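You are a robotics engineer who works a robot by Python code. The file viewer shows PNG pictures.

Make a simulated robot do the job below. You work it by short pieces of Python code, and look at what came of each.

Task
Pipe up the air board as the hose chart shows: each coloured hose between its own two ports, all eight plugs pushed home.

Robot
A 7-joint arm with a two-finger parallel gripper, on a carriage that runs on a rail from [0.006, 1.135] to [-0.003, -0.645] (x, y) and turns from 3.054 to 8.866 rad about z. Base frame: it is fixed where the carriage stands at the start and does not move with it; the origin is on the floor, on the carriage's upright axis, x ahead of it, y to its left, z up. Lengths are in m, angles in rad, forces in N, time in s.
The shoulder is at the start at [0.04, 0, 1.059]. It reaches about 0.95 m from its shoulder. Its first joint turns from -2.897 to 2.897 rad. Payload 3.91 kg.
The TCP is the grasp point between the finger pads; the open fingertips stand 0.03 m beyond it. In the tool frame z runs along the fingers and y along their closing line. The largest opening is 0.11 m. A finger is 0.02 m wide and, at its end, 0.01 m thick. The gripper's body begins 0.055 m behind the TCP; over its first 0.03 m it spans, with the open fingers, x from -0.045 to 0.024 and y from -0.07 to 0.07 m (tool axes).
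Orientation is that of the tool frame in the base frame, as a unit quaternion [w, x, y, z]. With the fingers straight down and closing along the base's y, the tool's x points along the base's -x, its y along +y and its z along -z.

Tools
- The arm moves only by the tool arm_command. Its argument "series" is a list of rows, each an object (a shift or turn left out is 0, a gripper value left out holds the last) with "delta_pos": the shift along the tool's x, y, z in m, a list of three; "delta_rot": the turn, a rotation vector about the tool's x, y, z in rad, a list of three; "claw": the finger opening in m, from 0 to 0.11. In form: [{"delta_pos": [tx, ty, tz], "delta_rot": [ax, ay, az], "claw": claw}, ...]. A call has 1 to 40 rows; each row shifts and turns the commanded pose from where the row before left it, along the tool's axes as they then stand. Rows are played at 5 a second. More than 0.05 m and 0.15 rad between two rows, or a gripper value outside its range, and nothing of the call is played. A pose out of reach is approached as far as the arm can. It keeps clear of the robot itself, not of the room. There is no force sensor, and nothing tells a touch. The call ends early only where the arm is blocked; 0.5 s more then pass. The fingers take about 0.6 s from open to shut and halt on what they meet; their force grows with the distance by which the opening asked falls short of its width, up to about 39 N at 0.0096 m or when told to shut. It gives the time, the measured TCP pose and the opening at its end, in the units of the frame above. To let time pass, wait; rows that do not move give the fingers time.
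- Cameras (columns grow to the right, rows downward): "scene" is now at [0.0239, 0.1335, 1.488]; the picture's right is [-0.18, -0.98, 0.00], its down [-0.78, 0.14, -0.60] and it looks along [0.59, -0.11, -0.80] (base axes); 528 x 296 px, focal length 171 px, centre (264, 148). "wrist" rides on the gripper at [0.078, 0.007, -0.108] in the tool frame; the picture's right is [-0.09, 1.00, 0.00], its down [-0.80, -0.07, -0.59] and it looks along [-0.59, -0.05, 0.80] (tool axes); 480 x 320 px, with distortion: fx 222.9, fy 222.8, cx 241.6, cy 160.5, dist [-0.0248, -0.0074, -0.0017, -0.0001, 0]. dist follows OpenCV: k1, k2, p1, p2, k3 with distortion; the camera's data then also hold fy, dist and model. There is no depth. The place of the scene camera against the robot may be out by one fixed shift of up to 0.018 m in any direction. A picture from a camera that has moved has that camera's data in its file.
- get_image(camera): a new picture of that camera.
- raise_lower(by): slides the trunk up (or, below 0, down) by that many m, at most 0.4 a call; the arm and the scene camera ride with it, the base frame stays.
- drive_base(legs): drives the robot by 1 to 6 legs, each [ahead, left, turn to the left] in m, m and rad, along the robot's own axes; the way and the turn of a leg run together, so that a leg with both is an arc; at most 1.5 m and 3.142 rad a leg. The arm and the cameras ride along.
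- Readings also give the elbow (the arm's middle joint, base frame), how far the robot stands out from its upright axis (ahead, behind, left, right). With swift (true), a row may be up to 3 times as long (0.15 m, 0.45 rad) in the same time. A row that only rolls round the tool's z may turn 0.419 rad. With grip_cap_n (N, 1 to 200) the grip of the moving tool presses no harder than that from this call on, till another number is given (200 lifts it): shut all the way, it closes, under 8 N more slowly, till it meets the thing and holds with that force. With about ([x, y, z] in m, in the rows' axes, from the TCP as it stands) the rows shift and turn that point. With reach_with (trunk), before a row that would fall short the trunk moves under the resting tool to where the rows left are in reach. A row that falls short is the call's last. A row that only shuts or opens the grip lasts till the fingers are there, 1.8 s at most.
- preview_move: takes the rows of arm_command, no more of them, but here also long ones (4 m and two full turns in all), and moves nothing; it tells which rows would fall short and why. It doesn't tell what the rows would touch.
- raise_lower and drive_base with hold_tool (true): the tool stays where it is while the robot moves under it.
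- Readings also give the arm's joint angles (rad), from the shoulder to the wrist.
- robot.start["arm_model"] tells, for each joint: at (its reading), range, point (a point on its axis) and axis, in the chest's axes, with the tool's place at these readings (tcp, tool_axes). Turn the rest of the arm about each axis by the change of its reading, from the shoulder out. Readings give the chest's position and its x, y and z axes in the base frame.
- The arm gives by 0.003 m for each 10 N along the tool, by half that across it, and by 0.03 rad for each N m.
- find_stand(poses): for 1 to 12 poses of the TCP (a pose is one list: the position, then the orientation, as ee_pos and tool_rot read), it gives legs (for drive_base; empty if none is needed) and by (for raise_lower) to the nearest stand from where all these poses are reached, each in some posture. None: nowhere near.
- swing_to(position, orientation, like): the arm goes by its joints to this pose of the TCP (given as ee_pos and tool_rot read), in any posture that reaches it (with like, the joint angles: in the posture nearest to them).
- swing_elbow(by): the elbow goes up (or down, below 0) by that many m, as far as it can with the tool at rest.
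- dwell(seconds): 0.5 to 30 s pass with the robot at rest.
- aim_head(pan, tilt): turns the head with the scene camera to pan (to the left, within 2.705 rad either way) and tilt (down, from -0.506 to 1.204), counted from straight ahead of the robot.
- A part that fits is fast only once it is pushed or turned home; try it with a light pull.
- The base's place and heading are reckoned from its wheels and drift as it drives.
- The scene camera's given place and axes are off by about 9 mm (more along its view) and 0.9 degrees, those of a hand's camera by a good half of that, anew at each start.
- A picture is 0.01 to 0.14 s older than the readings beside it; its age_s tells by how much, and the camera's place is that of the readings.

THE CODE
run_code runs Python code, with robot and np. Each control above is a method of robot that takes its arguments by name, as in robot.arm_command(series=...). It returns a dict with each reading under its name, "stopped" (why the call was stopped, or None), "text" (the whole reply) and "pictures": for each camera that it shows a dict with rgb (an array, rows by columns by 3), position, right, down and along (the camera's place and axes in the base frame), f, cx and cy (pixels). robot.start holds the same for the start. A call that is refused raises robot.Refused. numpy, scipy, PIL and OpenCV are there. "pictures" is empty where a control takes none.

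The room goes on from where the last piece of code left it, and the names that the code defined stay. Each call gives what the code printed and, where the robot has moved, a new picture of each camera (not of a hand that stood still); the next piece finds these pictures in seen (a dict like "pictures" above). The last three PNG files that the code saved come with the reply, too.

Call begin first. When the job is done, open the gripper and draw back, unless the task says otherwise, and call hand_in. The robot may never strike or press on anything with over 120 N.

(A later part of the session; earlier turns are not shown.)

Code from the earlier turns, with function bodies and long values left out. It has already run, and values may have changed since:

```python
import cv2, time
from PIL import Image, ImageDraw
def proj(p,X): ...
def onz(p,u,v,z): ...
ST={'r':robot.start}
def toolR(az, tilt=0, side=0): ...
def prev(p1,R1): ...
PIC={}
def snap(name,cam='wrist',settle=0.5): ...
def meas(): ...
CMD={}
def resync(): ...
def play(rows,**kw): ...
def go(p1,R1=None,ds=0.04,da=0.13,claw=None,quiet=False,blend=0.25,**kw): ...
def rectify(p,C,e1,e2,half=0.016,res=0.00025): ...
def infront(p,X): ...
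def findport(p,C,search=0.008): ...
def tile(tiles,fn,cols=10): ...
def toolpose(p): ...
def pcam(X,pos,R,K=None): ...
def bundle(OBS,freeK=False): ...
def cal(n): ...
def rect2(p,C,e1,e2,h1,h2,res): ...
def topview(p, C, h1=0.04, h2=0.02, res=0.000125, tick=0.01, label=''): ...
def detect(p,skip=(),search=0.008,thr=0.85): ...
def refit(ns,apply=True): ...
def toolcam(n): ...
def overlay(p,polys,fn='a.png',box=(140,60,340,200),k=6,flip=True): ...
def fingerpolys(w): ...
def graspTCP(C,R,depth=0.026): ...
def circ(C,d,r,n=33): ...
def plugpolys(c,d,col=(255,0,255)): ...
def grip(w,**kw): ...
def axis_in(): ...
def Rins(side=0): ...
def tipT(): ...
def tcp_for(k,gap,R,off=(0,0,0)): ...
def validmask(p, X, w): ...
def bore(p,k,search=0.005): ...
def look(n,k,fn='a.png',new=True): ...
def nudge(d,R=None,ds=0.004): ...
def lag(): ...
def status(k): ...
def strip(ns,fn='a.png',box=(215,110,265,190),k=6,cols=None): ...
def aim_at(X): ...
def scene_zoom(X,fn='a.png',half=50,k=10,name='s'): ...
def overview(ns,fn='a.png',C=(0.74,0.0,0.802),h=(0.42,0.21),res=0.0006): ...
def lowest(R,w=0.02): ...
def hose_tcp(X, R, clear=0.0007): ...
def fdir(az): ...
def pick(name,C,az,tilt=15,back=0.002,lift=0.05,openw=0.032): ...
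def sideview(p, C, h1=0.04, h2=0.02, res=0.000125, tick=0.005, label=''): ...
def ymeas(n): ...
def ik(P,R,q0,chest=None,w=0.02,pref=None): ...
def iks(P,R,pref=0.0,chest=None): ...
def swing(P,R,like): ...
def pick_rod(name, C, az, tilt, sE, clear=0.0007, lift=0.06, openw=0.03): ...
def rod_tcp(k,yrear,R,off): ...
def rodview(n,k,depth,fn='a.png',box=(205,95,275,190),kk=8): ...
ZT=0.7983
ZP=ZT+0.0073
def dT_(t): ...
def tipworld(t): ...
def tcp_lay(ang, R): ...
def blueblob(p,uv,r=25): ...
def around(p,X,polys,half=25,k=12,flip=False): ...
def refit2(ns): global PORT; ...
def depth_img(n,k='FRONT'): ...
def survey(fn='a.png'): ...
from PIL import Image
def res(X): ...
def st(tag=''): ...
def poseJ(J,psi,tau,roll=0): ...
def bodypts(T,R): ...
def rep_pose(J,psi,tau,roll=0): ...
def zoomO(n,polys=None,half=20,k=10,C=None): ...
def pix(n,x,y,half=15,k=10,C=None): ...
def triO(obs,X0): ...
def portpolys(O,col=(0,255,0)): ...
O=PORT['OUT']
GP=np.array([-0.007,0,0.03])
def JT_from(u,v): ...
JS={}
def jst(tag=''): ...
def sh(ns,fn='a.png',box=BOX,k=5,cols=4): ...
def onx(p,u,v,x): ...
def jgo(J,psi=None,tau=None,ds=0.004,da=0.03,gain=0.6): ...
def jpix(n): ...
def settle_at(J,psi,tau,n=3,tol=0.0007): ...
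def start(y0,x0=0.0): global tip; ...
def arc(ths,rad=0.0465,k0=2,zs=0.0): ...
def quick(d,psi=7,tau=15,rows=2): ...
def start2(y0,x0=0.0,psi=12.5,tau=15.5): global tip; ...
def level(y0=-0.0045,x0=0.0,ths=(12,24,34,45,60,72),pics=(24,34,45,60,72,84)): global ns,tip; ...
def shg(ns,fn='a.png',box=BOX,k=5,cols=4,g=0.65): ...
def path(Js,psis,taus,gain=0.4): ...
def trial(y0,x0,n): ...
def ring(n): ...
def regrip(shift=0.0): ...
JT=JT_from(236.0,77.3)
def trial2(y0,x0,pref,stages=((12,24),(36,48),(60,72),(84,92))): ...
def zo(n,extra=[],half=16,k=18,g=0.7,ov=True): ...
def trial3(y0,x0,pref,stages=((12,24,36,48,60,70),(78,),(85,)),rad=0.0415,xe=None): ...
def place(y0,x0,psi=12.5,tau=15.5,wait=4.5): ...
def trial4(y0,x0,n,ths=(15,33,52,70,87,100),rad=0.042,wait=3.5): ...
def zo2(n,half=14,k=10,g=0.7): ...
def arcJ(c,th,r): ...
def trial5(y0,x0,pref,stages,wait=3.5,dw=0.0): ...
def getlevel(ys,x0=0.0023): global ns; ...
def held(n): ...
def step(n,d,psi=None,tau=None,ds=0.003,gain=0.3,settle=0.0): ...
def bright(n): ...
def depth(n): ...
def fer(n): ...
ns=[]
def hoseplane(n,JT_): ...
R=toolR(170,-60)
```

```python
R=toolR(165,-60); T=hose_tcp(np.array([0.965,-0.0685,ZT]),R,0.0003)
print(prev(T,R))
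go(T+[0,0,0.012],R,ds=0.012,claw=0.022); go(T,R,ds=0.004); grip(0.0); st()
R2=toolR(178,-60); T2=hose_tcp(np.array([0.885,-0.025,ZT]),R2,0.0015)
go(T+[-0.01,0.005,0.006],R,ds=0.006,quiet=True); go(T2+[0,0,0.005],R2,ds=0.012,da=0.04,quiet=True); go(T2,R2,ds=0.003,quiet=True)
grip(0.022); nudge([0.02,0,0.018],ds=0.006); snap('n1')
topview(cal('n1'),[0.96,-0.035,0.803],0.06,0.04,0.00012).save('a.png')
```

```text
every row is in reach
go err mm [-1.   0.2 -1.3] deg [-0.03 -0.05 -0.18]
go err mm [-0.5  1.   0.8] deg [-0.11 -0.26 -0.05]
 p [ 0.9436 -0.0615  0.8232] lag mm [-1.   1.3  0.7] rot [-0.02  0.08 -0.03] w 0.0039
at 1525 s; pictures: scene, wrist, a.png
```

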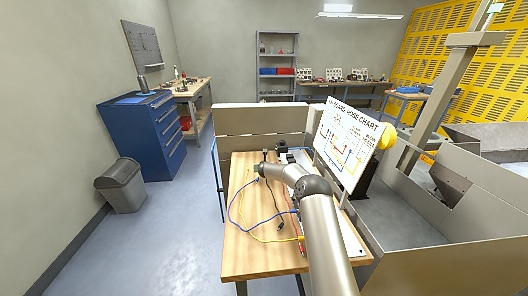

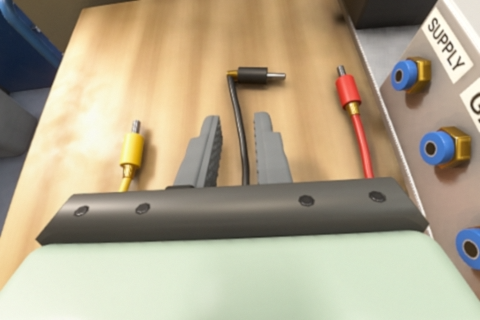

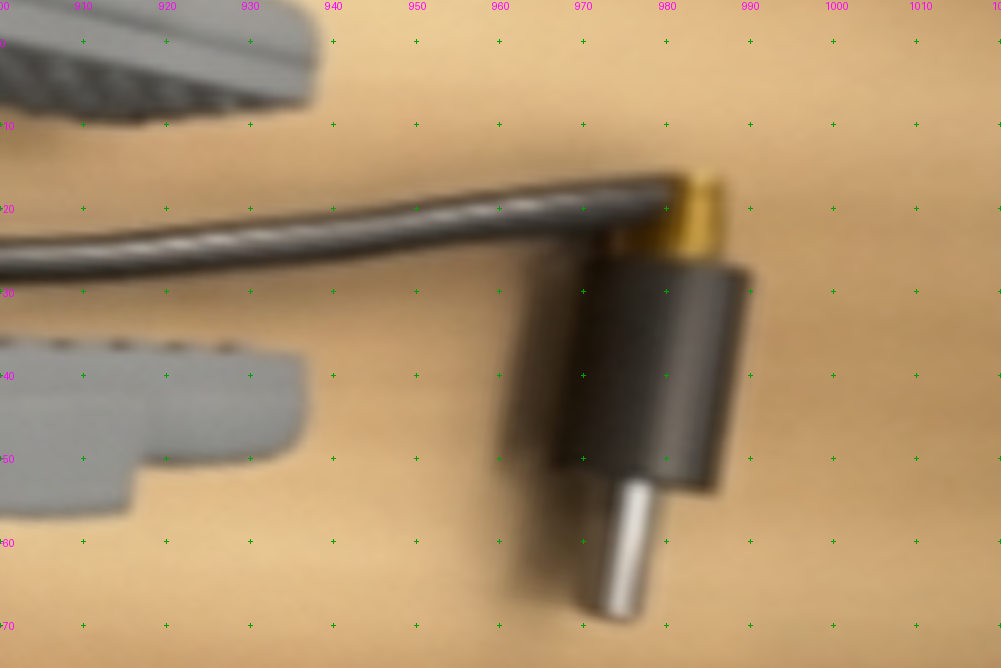

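```python
R=toolR(186,-62.5); J0=np.array([0.980,-0.0172]); fh=fdir(6.5)
T=hose_tcp(np.r_[J0,ZT]-0.0545*fh,R,-0.0003)
go(T+[0,0,0.008],R,ds=0.01,claw=0.016); go(T,R,ds=0.003); snap('g2'); grip(0.0); snap('g3'); st()
nudge([0,0,0.07],ds=0.01); snap('g4',settle=3); st()
sh(['g2','g3','g4'],box=(215,55,275,125),cols=3,k=9)
```

```text
go err mm [ 1.3 -1.9  0.2] deg [-0.26 -0.03  0.07]
go err mm [ 0.1 -1.6  2.1] deg [-0.11 -0.33 -0.05]
 p [ 0.9041 -0.0263  0.8222] lag mm [ 0.1 -0.2  1. ] rot [-0.05 -0.1  -0.14] w 0.0046
 p [ 0.9042 -0.0242  0.8905] lag mm [ 0.2  1.9 -0.8] rot [ 0.02  0.3  -0.04] w 0.0047
at 1535 s; pictures: scene, wrist, a.png
```

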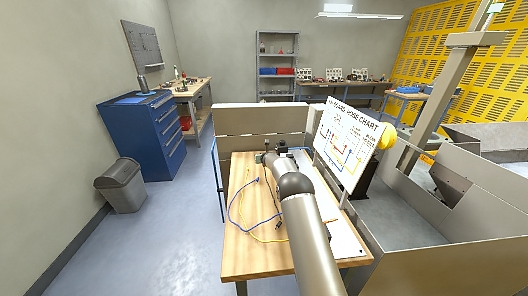

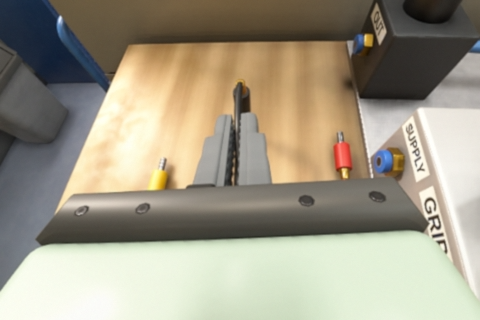

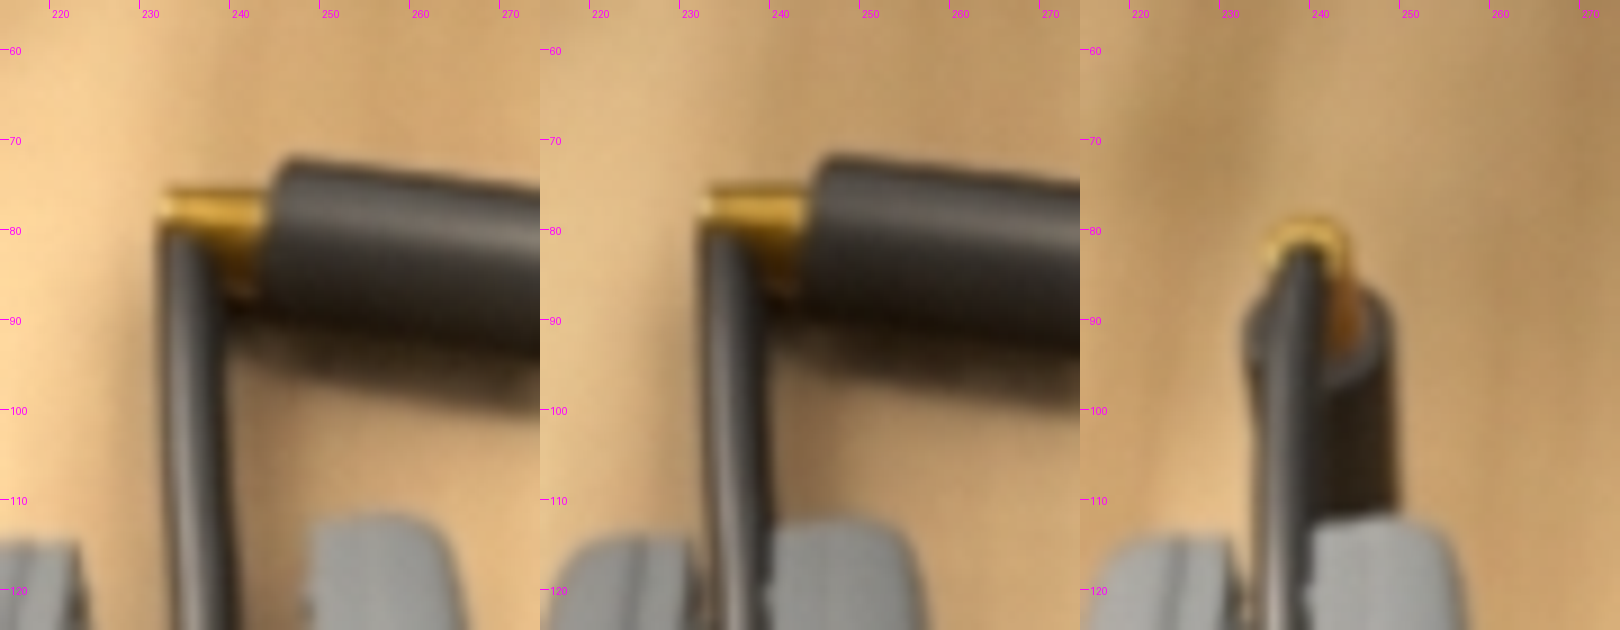

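```python
p=cal('g3'); X=onz(p,233.4,79.7,ZP); j=p['Rt'].T@(X-p['t']); LJ=np.linalg.norm(j-GP)-0.0008; print(j,LJ)
JT=j; JT=JT_from(239.6,82.3); print(JT)
for ps,ta in ((10,14),(10,12),(9.5,11),(9,12)):
    rep_pose(O+np.array([2,0,55])*1e-3,ps,ta)
    T,R=poseJ(O+np.array([2,0,55])*1e-3,ps,ta); print('     underside corner at 0.885:',[(T+R@[-0.024,0.056,z]).round(4).tolist() for z in (-0.055,-0.09,-0.12)])
JO=np.array([0.0199,0.0002,0.0815]); 
for ps,ta,z,y,tag in ((10,14,0.061,-0.003,'touched'),(12.5,15.5,0.0555,-0.0045,'clear')):
    R=toolR(180-ps,-(90-ta)); T=O+[0.002,y,z]-R@JO; print(tag,[(T+R@[-0.024,0.056,z]).round(4).tolist() for z in (-0.055,-0.09,-0.12)],(T+R@[-0.045,0.0,-0.055]).round(4))
JO=np.array([0.0193,0.0014,0.0723]); R=toolR(170,-76); T=O+[0,-0.005,0.0536]-R@JO; print('clear old',[(T+R@[-0.024,0.056,z]).round(4).tolist() for z in (-0.055,-0.09,-0.12)],(T+R@[-0.045,0.0,-0.055]).round(4))
```

```text
[ 0.0198 -0.0025  0.0745] 0.05121770308242298
[0.0171 0.0023 0.0751]
psi 10 tau 14 T [ 0.9772 -0.1138  0.9058] wrist [ 0.781 -0.079  0.955] dist 0.7422 min y corner [ 0.921 -0.161  0.942] min z 0.875
     underside corner at 0.885: [[0.9092, -0.1587, 0.8958], [0.8758, -0.1528, 0.9043], [0.8471, -0.1477, 0.9115]]
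psi 10 tau 12 T [ 0.9772 -0.1138  0.9031] wrist [ 0.78  -0.079  0.946] dist 0.7406 min y corner [ 0.919 -0.16   0.938] min z 0.871
     underside corner at 0.885: [[0.9096, -0.1587, 0.891], [0.8759, -0.1528, 0.8983], [0.847, -0.1477, 0.9046]]
psi 9.5 tau 11 T [ 0.9771 -0.1144  0.9017] wrist [ 0.779 -0.081  0.941] dist 0.7396 min y corner [ 0.919 -0.162  0.936] min z 0.868
     underside corner at 0.885: [[0.9101, -0.16, 0.8887], [0.8762, -0.1543, 0.8954], [0.8472, -0.1495, 0.9011]]
psi 9 tau 12 T [ 0.977  -0.1151  0.9031] wrist [ 0.779 -0.084  0.946] dist 0.7399 min y corner [ 0.92  -0.163  0.938] min z 0.871
     underside corner at 0.885: [[0.9101, -0.1612, 0.891], [0.8763, -0.1559, 0.8983], [0.8473, -0.1513, 0.9046]]
touched [[0.9021, -0.1625, 0.9006], [0.8687, -0.1566, 0.9091], [0.84, -0.1516, 0.9164]] [ 0.9068 -0.1065  0.8803]
clear [[0.9008, -0.1574, 0.8989], [0.8678, -0.1501, 0.9082], [0.8396, -0.1438, 0.9162]] [ 0.9074 -0.1015  0.8786]
clear old [[0.9093, -0.1649, 0.8916], [0.8758, -0.159, 0.9001], [0.8471, -0.154, 0.9073]] [ 0.914  -0.1089  0.8712]
at 1535 s; pictures: none, as the robot has not moved
```

```python
def ring(n):
    im=cv2.resize(PIC[n]['rgb'][72:88,228:250].astype(np.float32),None,fx=8,fy=8,interpolation=cv2.INTER_CUBIC); m=(im[...,0]-im[...,2])>48
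    cols=np.where(m.sum(0)>4)[0]; rows=np.where(m.sum(1)>4)[0]
    if len(cols)==0: return None
    return np.array([228+(cols.min()+cols.max()+1)/16-0.5,72+(rows.min()+0.5)/8-0.5]),(cols.max()-cols.min())/8
PS,TA=10.5,13.5
def place(y0,x0,wait=3.5):
    global JT
    t=O+[x0,y0,0.0092]
    jgo(O+[x0,0.03,0.062],PS,TA,ds=0.015); jgo(O+[x0,0.008,0.066],ds=0.01); jgo(t+[0,0,0.056]); snap('a0',settle=1.0)
    rg=ring('a0')
    if rg is not None and 7.5<rg[1]<12.5: JT=JT_from(rg[0][0],rg[0][1]+3.0)
    settle_at(t+[0,0,0.0545],PS,TA,n=4); snap('a0',settle=wait-1); p,R=meas(); e=p+R@JT-O
    return t,e*1000,ring('a0')
def trial6(y0,x0,n,sg):
    t,e,jp=place(y0,x0); c=O+[x0,0,0.009]; print(n,'placed',e.round(1),None if jp is None else (jp[0].round(1),jp[1]),'w',ST['r']['grip_width'],end=' ')
    Js=[t+[0,0,0.050],t+[0,0,0.0465]]+[arcJ(c,th,r) for th,r in sg]
    path(Js,[PS]*len(Js),[TA]*len(Js)); snap(n,settle=0); b=bright(n); print('bright',b)
    return b>130
SG=[(15,45),(30,43),(42,41.5),(56,41),(70,41),(85,41),(97,41.5)]
def getlevel(ys,x0=0.002):
    global ns
    ns=[]
    for i,y0 in enumerate(ys):
        ns.append('f%d'%i)
        if trial6(y0*1e-3,x0,ns[-1],SG): jst(); return True
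    return False
resync(); jgo([1.01,-0.05,0.88],8,18,ds=0.015,da=0.06); jgo(O+[-0.01,0.04,0.06],10,14,ds=0.015)
getlevel((0.2,0.2,-0.3,0.6,0.0))
shg(ns,box=(212,45,308,105),cols=3,k=6)
```

```text
f0 placed [ 2.2  0.6 64. ] (array([238.7,  79.6]), np.float64(11.0)) w 0.0046 bright 89
f1 placed [ 2.3 -0.1 64.7] (array([238.8,  80.1]), np.float64(10.125)) w 0.0046 bright 54
f2 placed [ 1.6  0.3 62.2] (array([238.7,  80.2]), np.float64(10.0)) w 0.0046 bright 73
f3 placed [ 2.6  0.4 65.5] (array([239.2,  79.2]), np.float64(10.75)) w 0.0046 bright 57
f4 placed [ 1.7  0.3 63.7] (array([238.8,  79.9]), np.float64(10.625)) w 0.0046 bright 71
at 1609 s; pictures: scene, wrist, a.png
```

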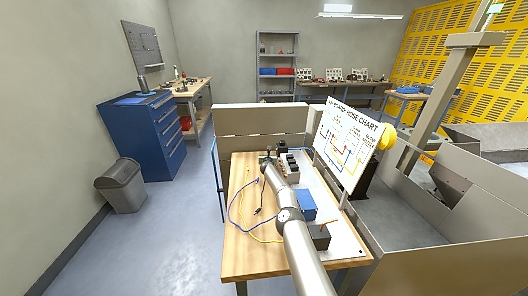

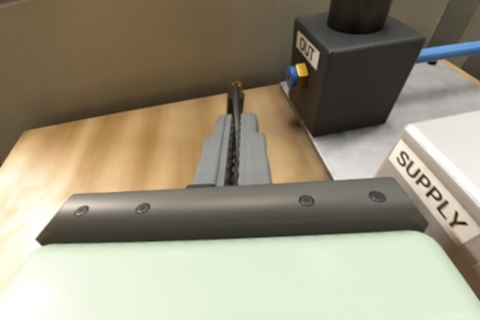

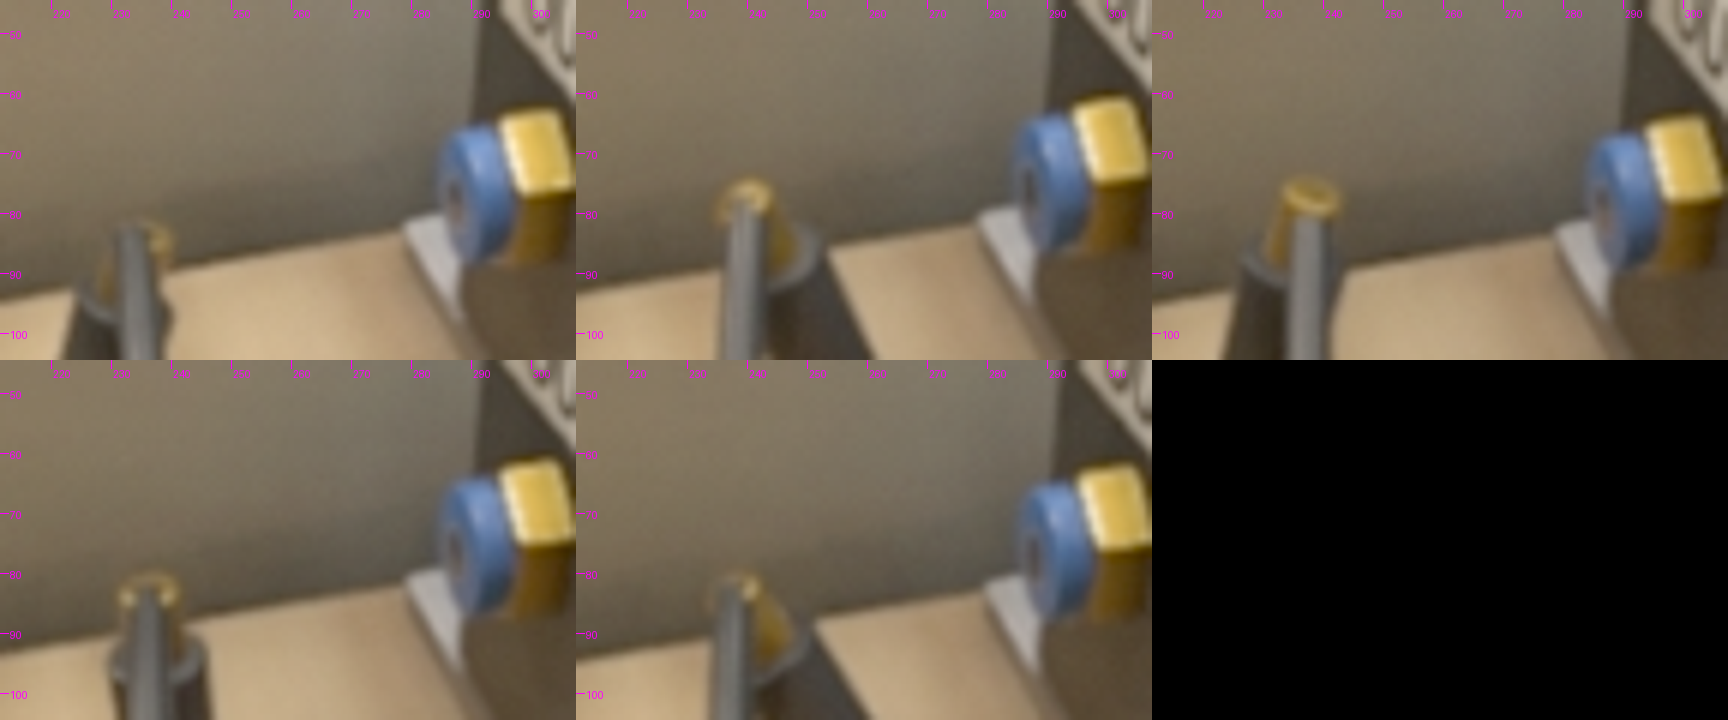

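```python
def trial7(y0,x0,pref,stages):
    t,e,jp=place(y0,x0); c=O+[x0,0,0.009]; out=[]; print(pref,'placed',e.round(1),end=' ')
    for k,sg in enumerate(stages):
        Js=[arcJ(c,th,r) for th,r in sg]
        if k==0: Js=[t+[0,0,0.050],t+[0,0,0.0465]]+Js
        path(Js,[PS+0.5]*len(Js),[TA]*len(Js)); n=pref+str(k); snap(n,settle=0); out.append(n); b=bright(n); print('|',sg[-1][0],b,end=' ')
        if sg[-1][0]>60 and b<120: print(); return out,False
    print(); jst(n); return out,True
ST2=[[(15,44.5),(30,41),(45,38.5)],[(58,38),(70,38)],[(82,38.5),(94,39)]]
ns=[]
for i,y0 in enumerate((0.2,-0.2,0.4)):
    o,ok=trial7(y0*1e-3,0.002,'f%d_'%i,ST2); ns+=o
    if ok: break
tile([zo2(n,half=18) for n in ns],'a.png',5); shg(ns[:3],'b.png',box=(212,55,308,125),cols=3,k=6)
```

```text
f0_ placed [ 2.3  0.7 62.9] | 45 75 | 70 71 
f1_ placed [ 1.6  0.2 63.9] | 45 89 | 70 187 | 94 202 
f1_2 J-O cmd [ 2.  38.9  6.3] meas [ 1.  40.2  5.5] j4 0.278 w 0.0046
at 1640 s; pictures: scene, wrist, a.png, b.png
```

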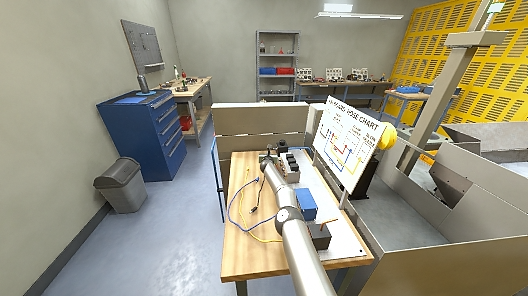

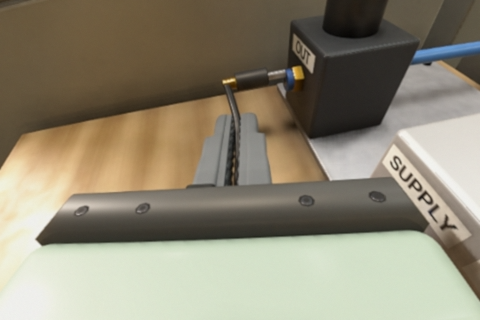

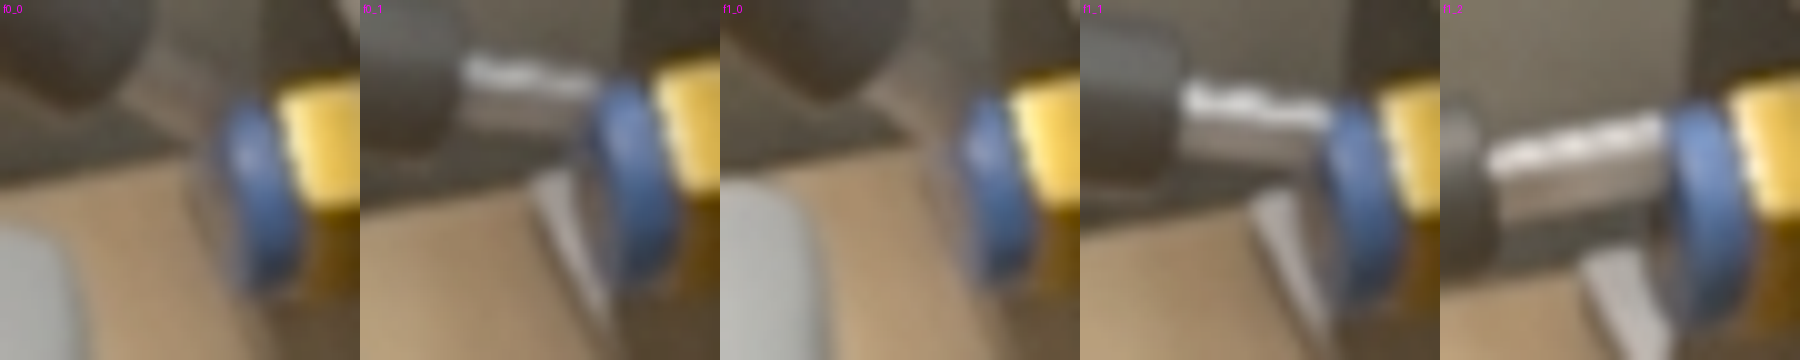

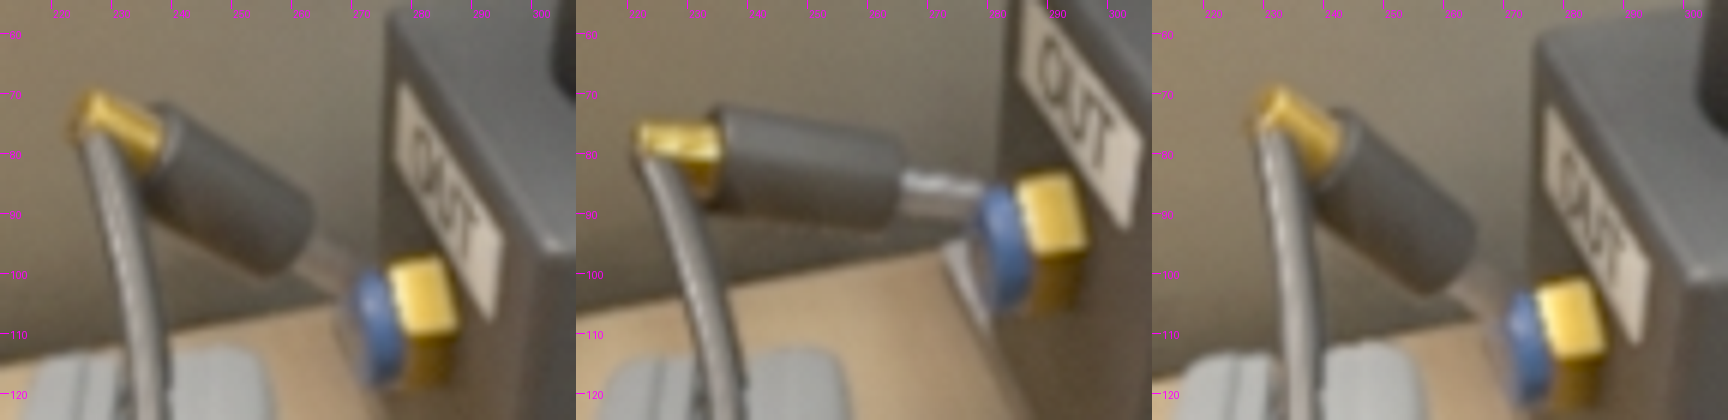

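```python
def tiprow(n):
    p=cal(n); u,v=proj(p,O+[0,0.005,0])[0]; ui=int(round(u)); vi=int(round(v)); col=p['rgb'][vi-15:vi+3,ui-1:ui+2].min(2).mean(1)
    k=int(np.argmax(col)); return round(vi-15+k-v,1),int(col[k])
print([tiprow(n) for n in ('i2','i3','f1_2','m3')])
ns=[]
seq=[([1.5,41,-1],10,14),([1.5,42.5,-7],9.3,15),([1.5,43.5,-12.5],8.7,16)]+[([1.5,y,-12.5],None,None) for y in (44.5,45.3,46.1,46.9,47.7,48.5)]
for i,(d,ps,ta) in enumerate(seq):
    step('i%d'%i,d,ps,ta,gain=0.3 if i<3 else 0.15); r_,b=tiprow('i%d'%i); print('   ',r_,b)
    if r_>-5 or b<85: break
tile([zo2(n,half=18,k=10) for n in ns],'a.png',5)
```

```text
[(np.float64(-8.0), 113), (np.float64(-2.4), 177), (np.float64(-10.8), 188), (np.float64(-9.2), 55)]
i0 J-O cmd [ 1.5 41.  -1. ] meas [ 1.3 39.7 -1.2] j4 0.286 w 0.0046
    -10.1 185
i1 J-O cmd [ 1.5 42.5 -7. ] meas [ 1.6 43.9 -7.4] j4 0.281 w 0.0046
    -1.6 189
at 1642 s; pictures: scene, wrist, a.png
```

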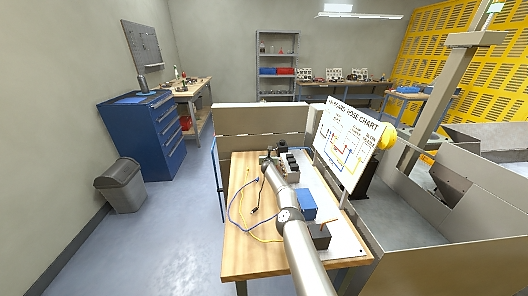

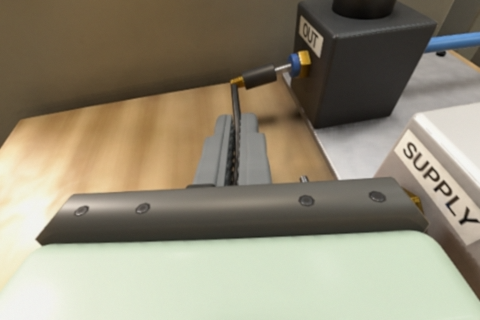

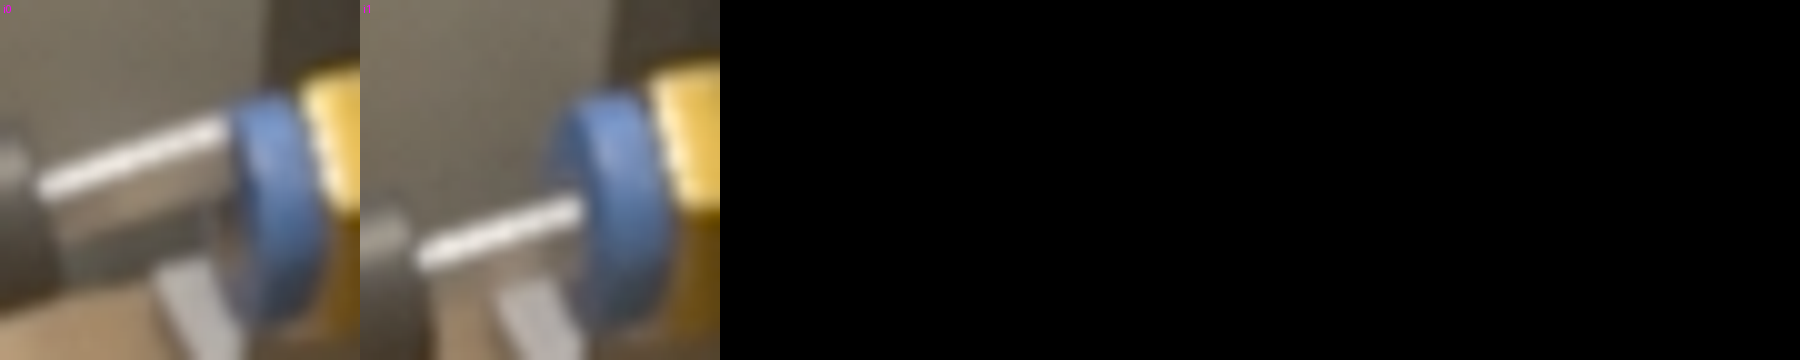

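```python
def fer(n):
    im=cv2.resize(PIC[n]['rgb'][70:92,198:250].astype(np.float32),None,fx=8,fy=8,interpolation=cv2.INTER_CUBIC)
    m=((im[...,0]-im[...,2])>88)&(im[...,0]>150); cols=np.where(m.sum(0)>3)[0]
    if len(cols)==0: return np.array([np.nan,np.nan])
    c0=cols.min(); rows=np.where(m[:,c0:c0+16].sum(1)>0)[0]
    return np.array([198+c0/8-0.5+1.0,70+rows.mean()/8-0.5+1.3])
ns=[]
for i,(d,ps,ta) in enumerate([([1.5,40,-4],9.5,13),([1,36,-2.5],10.7,11.5),([0.5,32,-2],12.3,10.5),([0,28.5,-2],13.8,10)]):
    step('j%d'%i,d,ps,ta); print('    J0',depth('j%d'%i).round(1))
rep_pose(JS['J'],13.8,10); print(ST['r']['chest position'],ST['r']['elbow'])
shg(ns,box=(205,50,301,100),cols=2,k=10)
```

```text
j0 J-O cmd [ 1.5 40.  -4. ] meas [ 2.  40.6 -5.6] j4 0.328 w 0.0046
    J0 [ 0.  49.7 -2.7]
j1 J-O cmd [ 1.  36.  -2.5] meas [ 1.  36.  -2.5] j4 0.342 w 0.0046
    J0 [ 0.  48.9  0.1]
j2 J-O cmd [ 0.5 32.  -2. ] meas [ 0.5 31.5 -3.6] j4 0.278 w 0.0046
    J0 [ 0.  49.4 -1.3]
j3 J-O cmd [ 0.  28.5 -2. ] meas [ 0.1 27.2 -2. ] j4 0.216 w 0.0046
    J0 [ 0.  42.6  1.3]
psi 13.8 tau 10 T [ 0.9762 -0.0806  0.8439] wrist [ 0.78  -0.032  0.88 ] dist 0.7439 min y corner [ 0.914 -0.123  0.877] min z 0.809
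[0.0004, -0.061, 0.9518] [0.4199, -0.0471, 0.9126]
at 1646 s; pictures: scene, wrist, a.png
```

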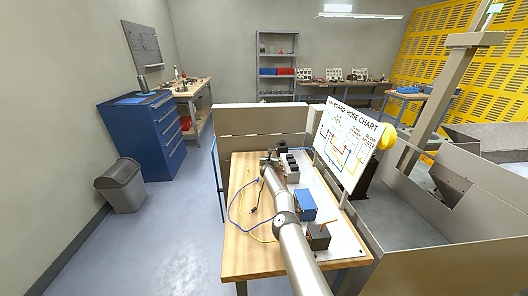

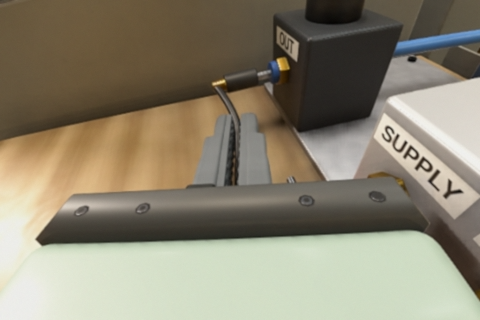

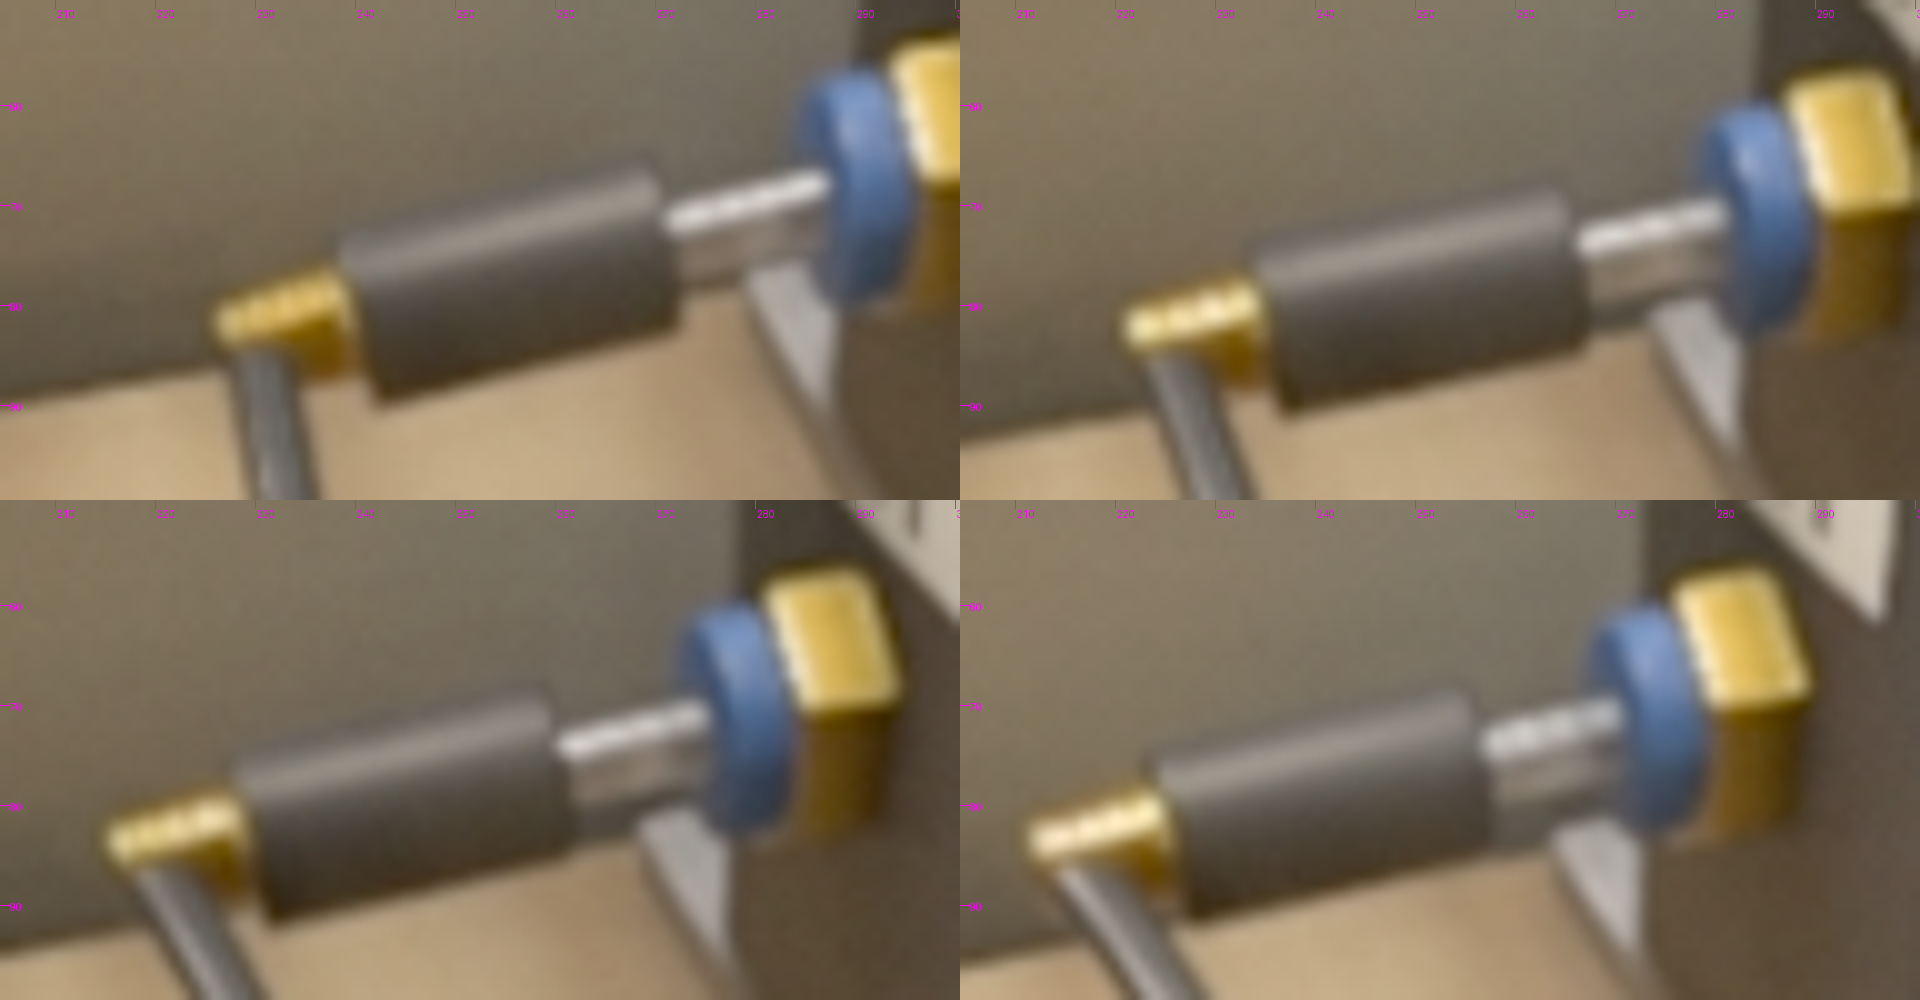

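```python
def stemlen(n):
    p=cal(n); u,v=proj(p,O)[0]; u=int(round(u)); v=int(round(v))
    im=cv2.resize(p['rgb'][v-7:v+8,u-24:u+5].astype(np.float32),None,fx=8,fy=8,interpolation=cv2.INTER_CUBIC)
    g=im.min(2)*((im.max(2)-im.min(2))<35); prof=g.max(0); thr=0.5*(prof.max()+75); c=np.where(prof>thr)[0]
    return round((c.max()-c.min())/8,1) if len(c) else 0
print([stemlen(n) for n in ('j0','j1','j2','j3','k2','k3','k4','k5')])
ns=[]
for i,(x,z) in enumerate(((-1,1),(-3,1),(-3,3.5),(-5.5,3.5),(-5.5,1),(-3,-1.5))):
    step('l%d'%i,[x,27.5,z],14.3,11); print('    stem px',stemlen('l%d'%i))
shg(ns,box=(200,55,290,100),cols=3,k=7)
```

```text
[np.float64(15.0), np.float64(13.2), np.float64(13.6), np.float64(12.5), np.float64(11.9), np.float64(10.0), np.float64(10.2), np.float64(11.9)]
l0 J-O cmd [-1.  27.5  1. ] meas [-1.  26.9  1.2] j4 0.265 w 0.0046
    stem px 11.9
l1 J-O cmd [-3.  27.5  1. ] meas [-1.9 27.7  0.7] j4 0.321 w 0.0046
    stem px 11.8
l2 J-O cmd [-3.  27.5  3.5] meas [-3.1 26.8  4. ] j4 0.375 w 0.0046
    stem px 10.4
l3 J-O cmd [-5.5 27.5  3.5] meas [-5.5 27.2  5.1] j4 0.443 w 0.0046
    stem px 8.6
l4 J-O cmd [-5.5 27.5  1. ] meas [-5.8 28.4  1.1] j4 0.436 w 0.0046
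    stem px 6.9
l5 J-O cmd [-3.  27.5 -1.5] meas [-3.7 27.4 -1. ] j4 0.384 w 0.0046
    stem px 8.9
at 1650 s; pictures: scene, wrist, a.png
```

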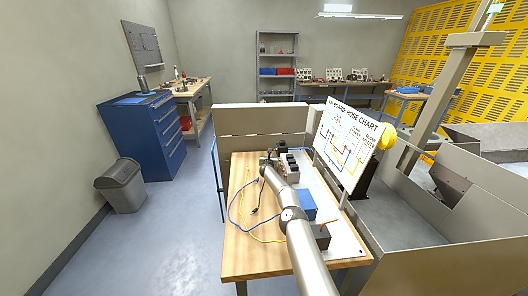

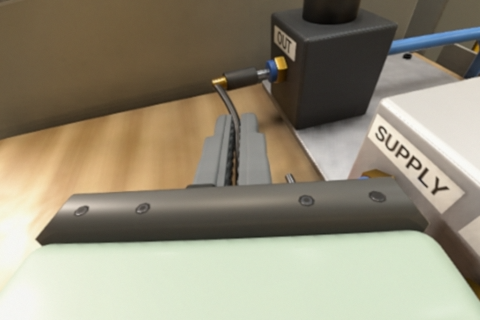

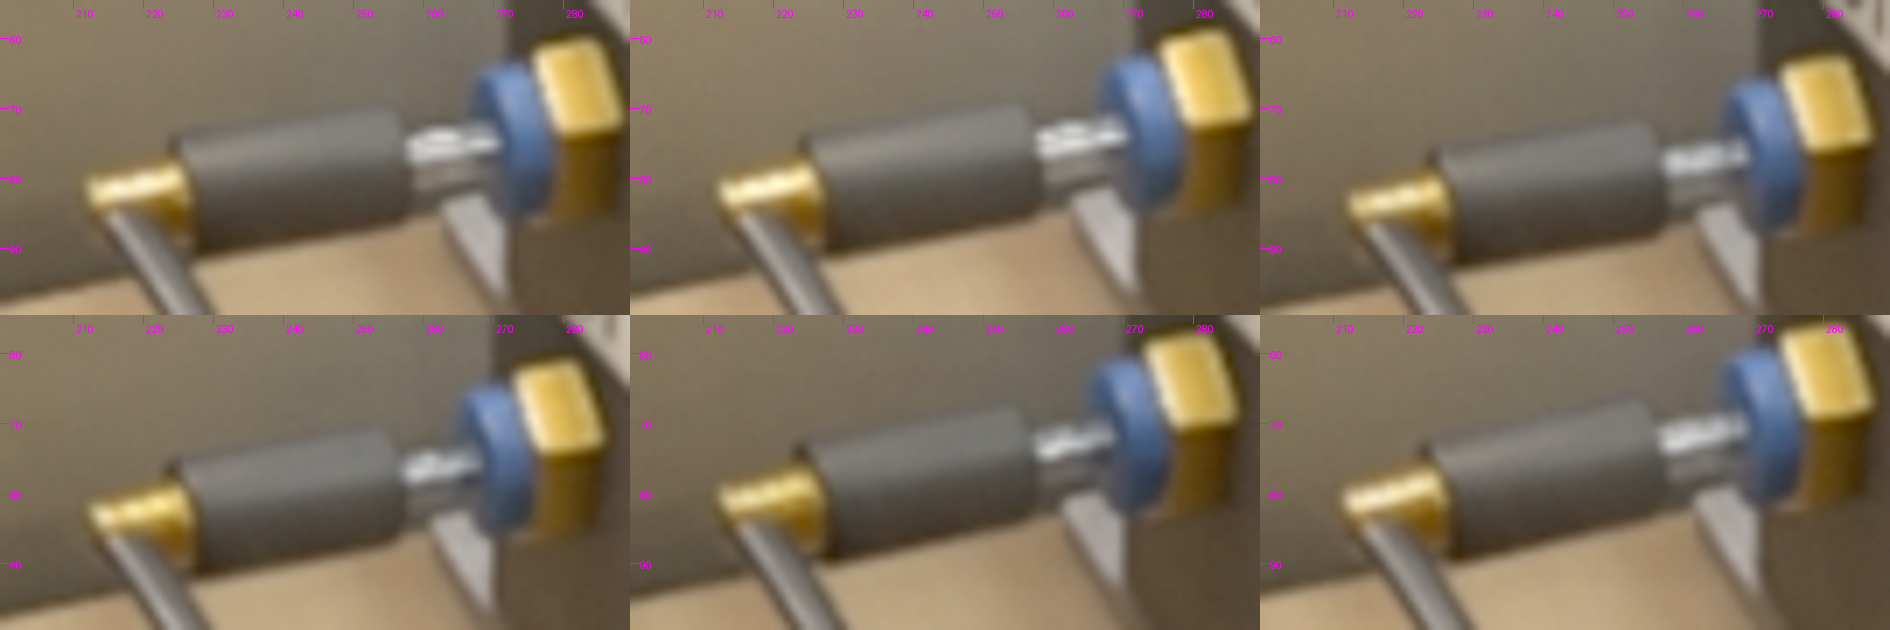

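```python
def Apolys(s,J=None,col=(255,0,255)):
    a=axis_in(); d=a if J is None else (O-J)/np.linalg.norm(O-J)
    tip_=O+d*s
    return [(circ(tip_-d*k,d,r),col) for k,r in((0.016,0.00735),(0.042,0.00735),(0.042,0.0045),(0.052,0.0035))]
def za(n,s,J=None,k=12,g=0.7,ov=True):
    p=cal(n); q=dict(p); q['rgb']=(255*(p['rgb']/255.)**g).astype(np.uint8); u,v=proj(p,O)[0].round().astype(int)
    return overlay(q,(Apolys(s,J)+portpolys(O)) if ov else [],None,box=(u-63,v-16,u+16,v+20),k=k,flip=False)
print(axis_in())
tile([za(n,0.0047) for n in ('j1','j3','l0','l2','l4','l5')],'a.png',2)
```

```text
[-0.0095 -1.      0.    ]
at 1650 s; pictures: a.png
```

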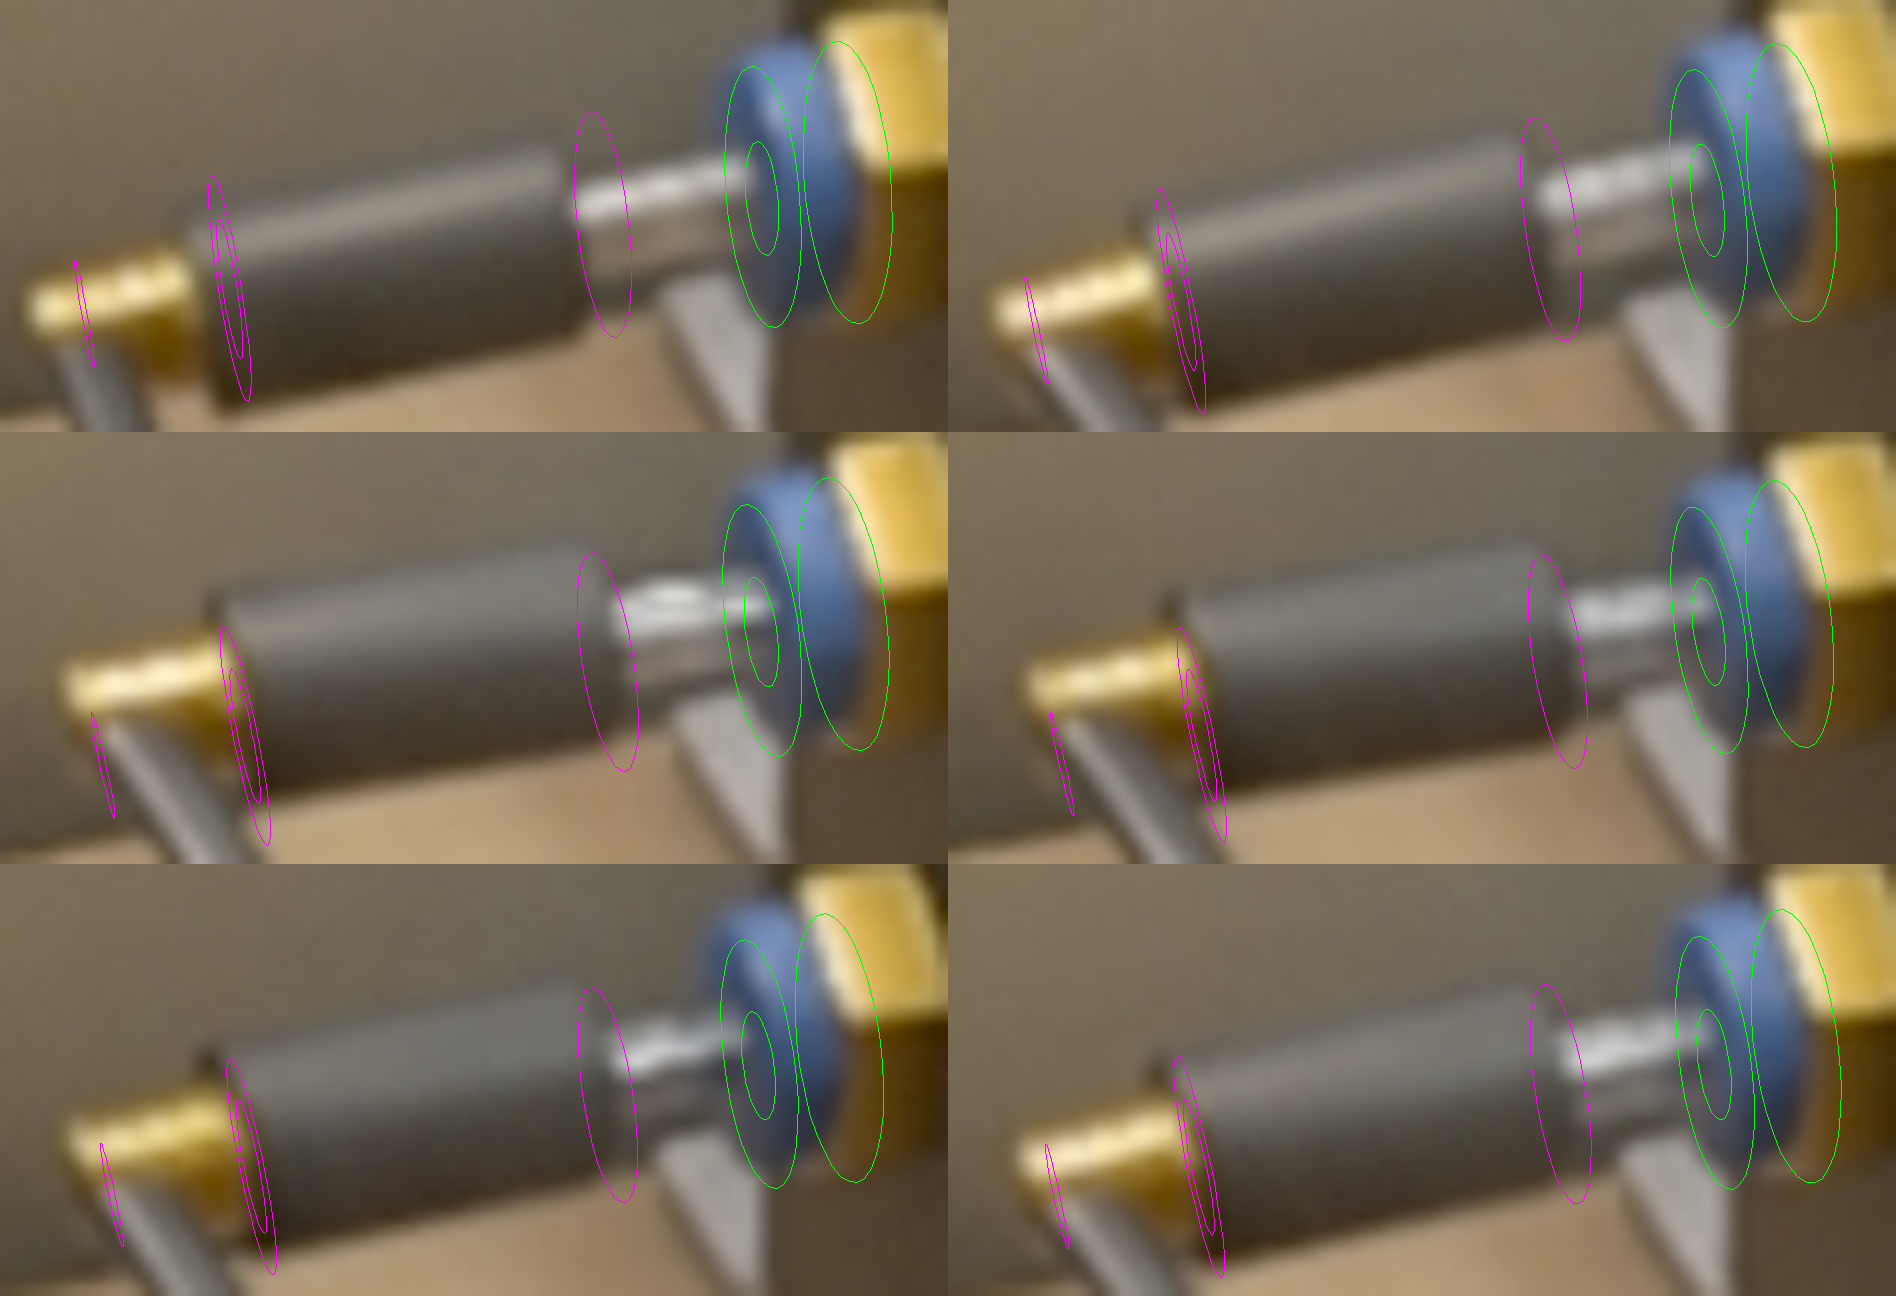

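```python
for d,ps,ta in (([-6,21,1.5],17.3,11),([-7,15,1.5],20,11)): rep_pose(O+np.array(d)*1e-3,ps,ta)
ns=[]
for i,(d,ps) in enumerate((([-6,24,1.5],16),([-6,20.5,1.5],17.5),([-8.5,20.5,1.5],17.5),([-8.5,20.5,4],17.5),([-5.5,20.5,4],17.5),([-6,20.5,-1],17.5))):
    step('l%d'%i,d,ps,11); print('    stem px',stemlen('l%d'%i))
tile([za(n,0.0047,k=8) for n in ns],'a.png',3)
```

```text
psi 17.3 tau 11 T [ 0.9716 -0.0836  0.8488] wrist [ 0.779 -0.024  0.888] dist 0.7426 min y corner [ 0.908 -0.122  0.883] min z 0.815
psi 20 tau 11 T [ 0.9718 -0.0862  0.8488] wrist [ 0.783 -0.017  0.888] dist 0.7463 min y corner [ 0.906 -0.122  0.883] min z 0.815
l0 J-O cmd [-6.  24.   1.5] meas [-4.3 24.   0.9] j4 0.337 w 0.0046
    stem px 11.1
l1 J-O cmd [-6.  20.5  1.5] meas [-5.5 20.3  1.7] j4 0.227 w 0.0046
    stem px 8.1
l2 J-O cmd [-8.5 20.5  1.5] meas [-9.  20.1  1.8] j4 0.396 w 0.0046
    stem px 8.6
l3 J-O cmd [-8.5 20.5  4. ] meas [-9.  20.3  5. ] j4 0.401 w 0.0046
    stem px 5.8
l4 J-O cmd [-5.5 20.5  4. ] meas [-6.3 19.   4.3] j4 0.208 w 0.0046
    stem px 8.1
l5 J-O cmd [-6.  20.5 -1. ] meas [-7.  21.  -0.6] j4 0.253 w 0.0046
    stem px 6.9
at 1655 s; pictures: scene, wrist, a.png
```

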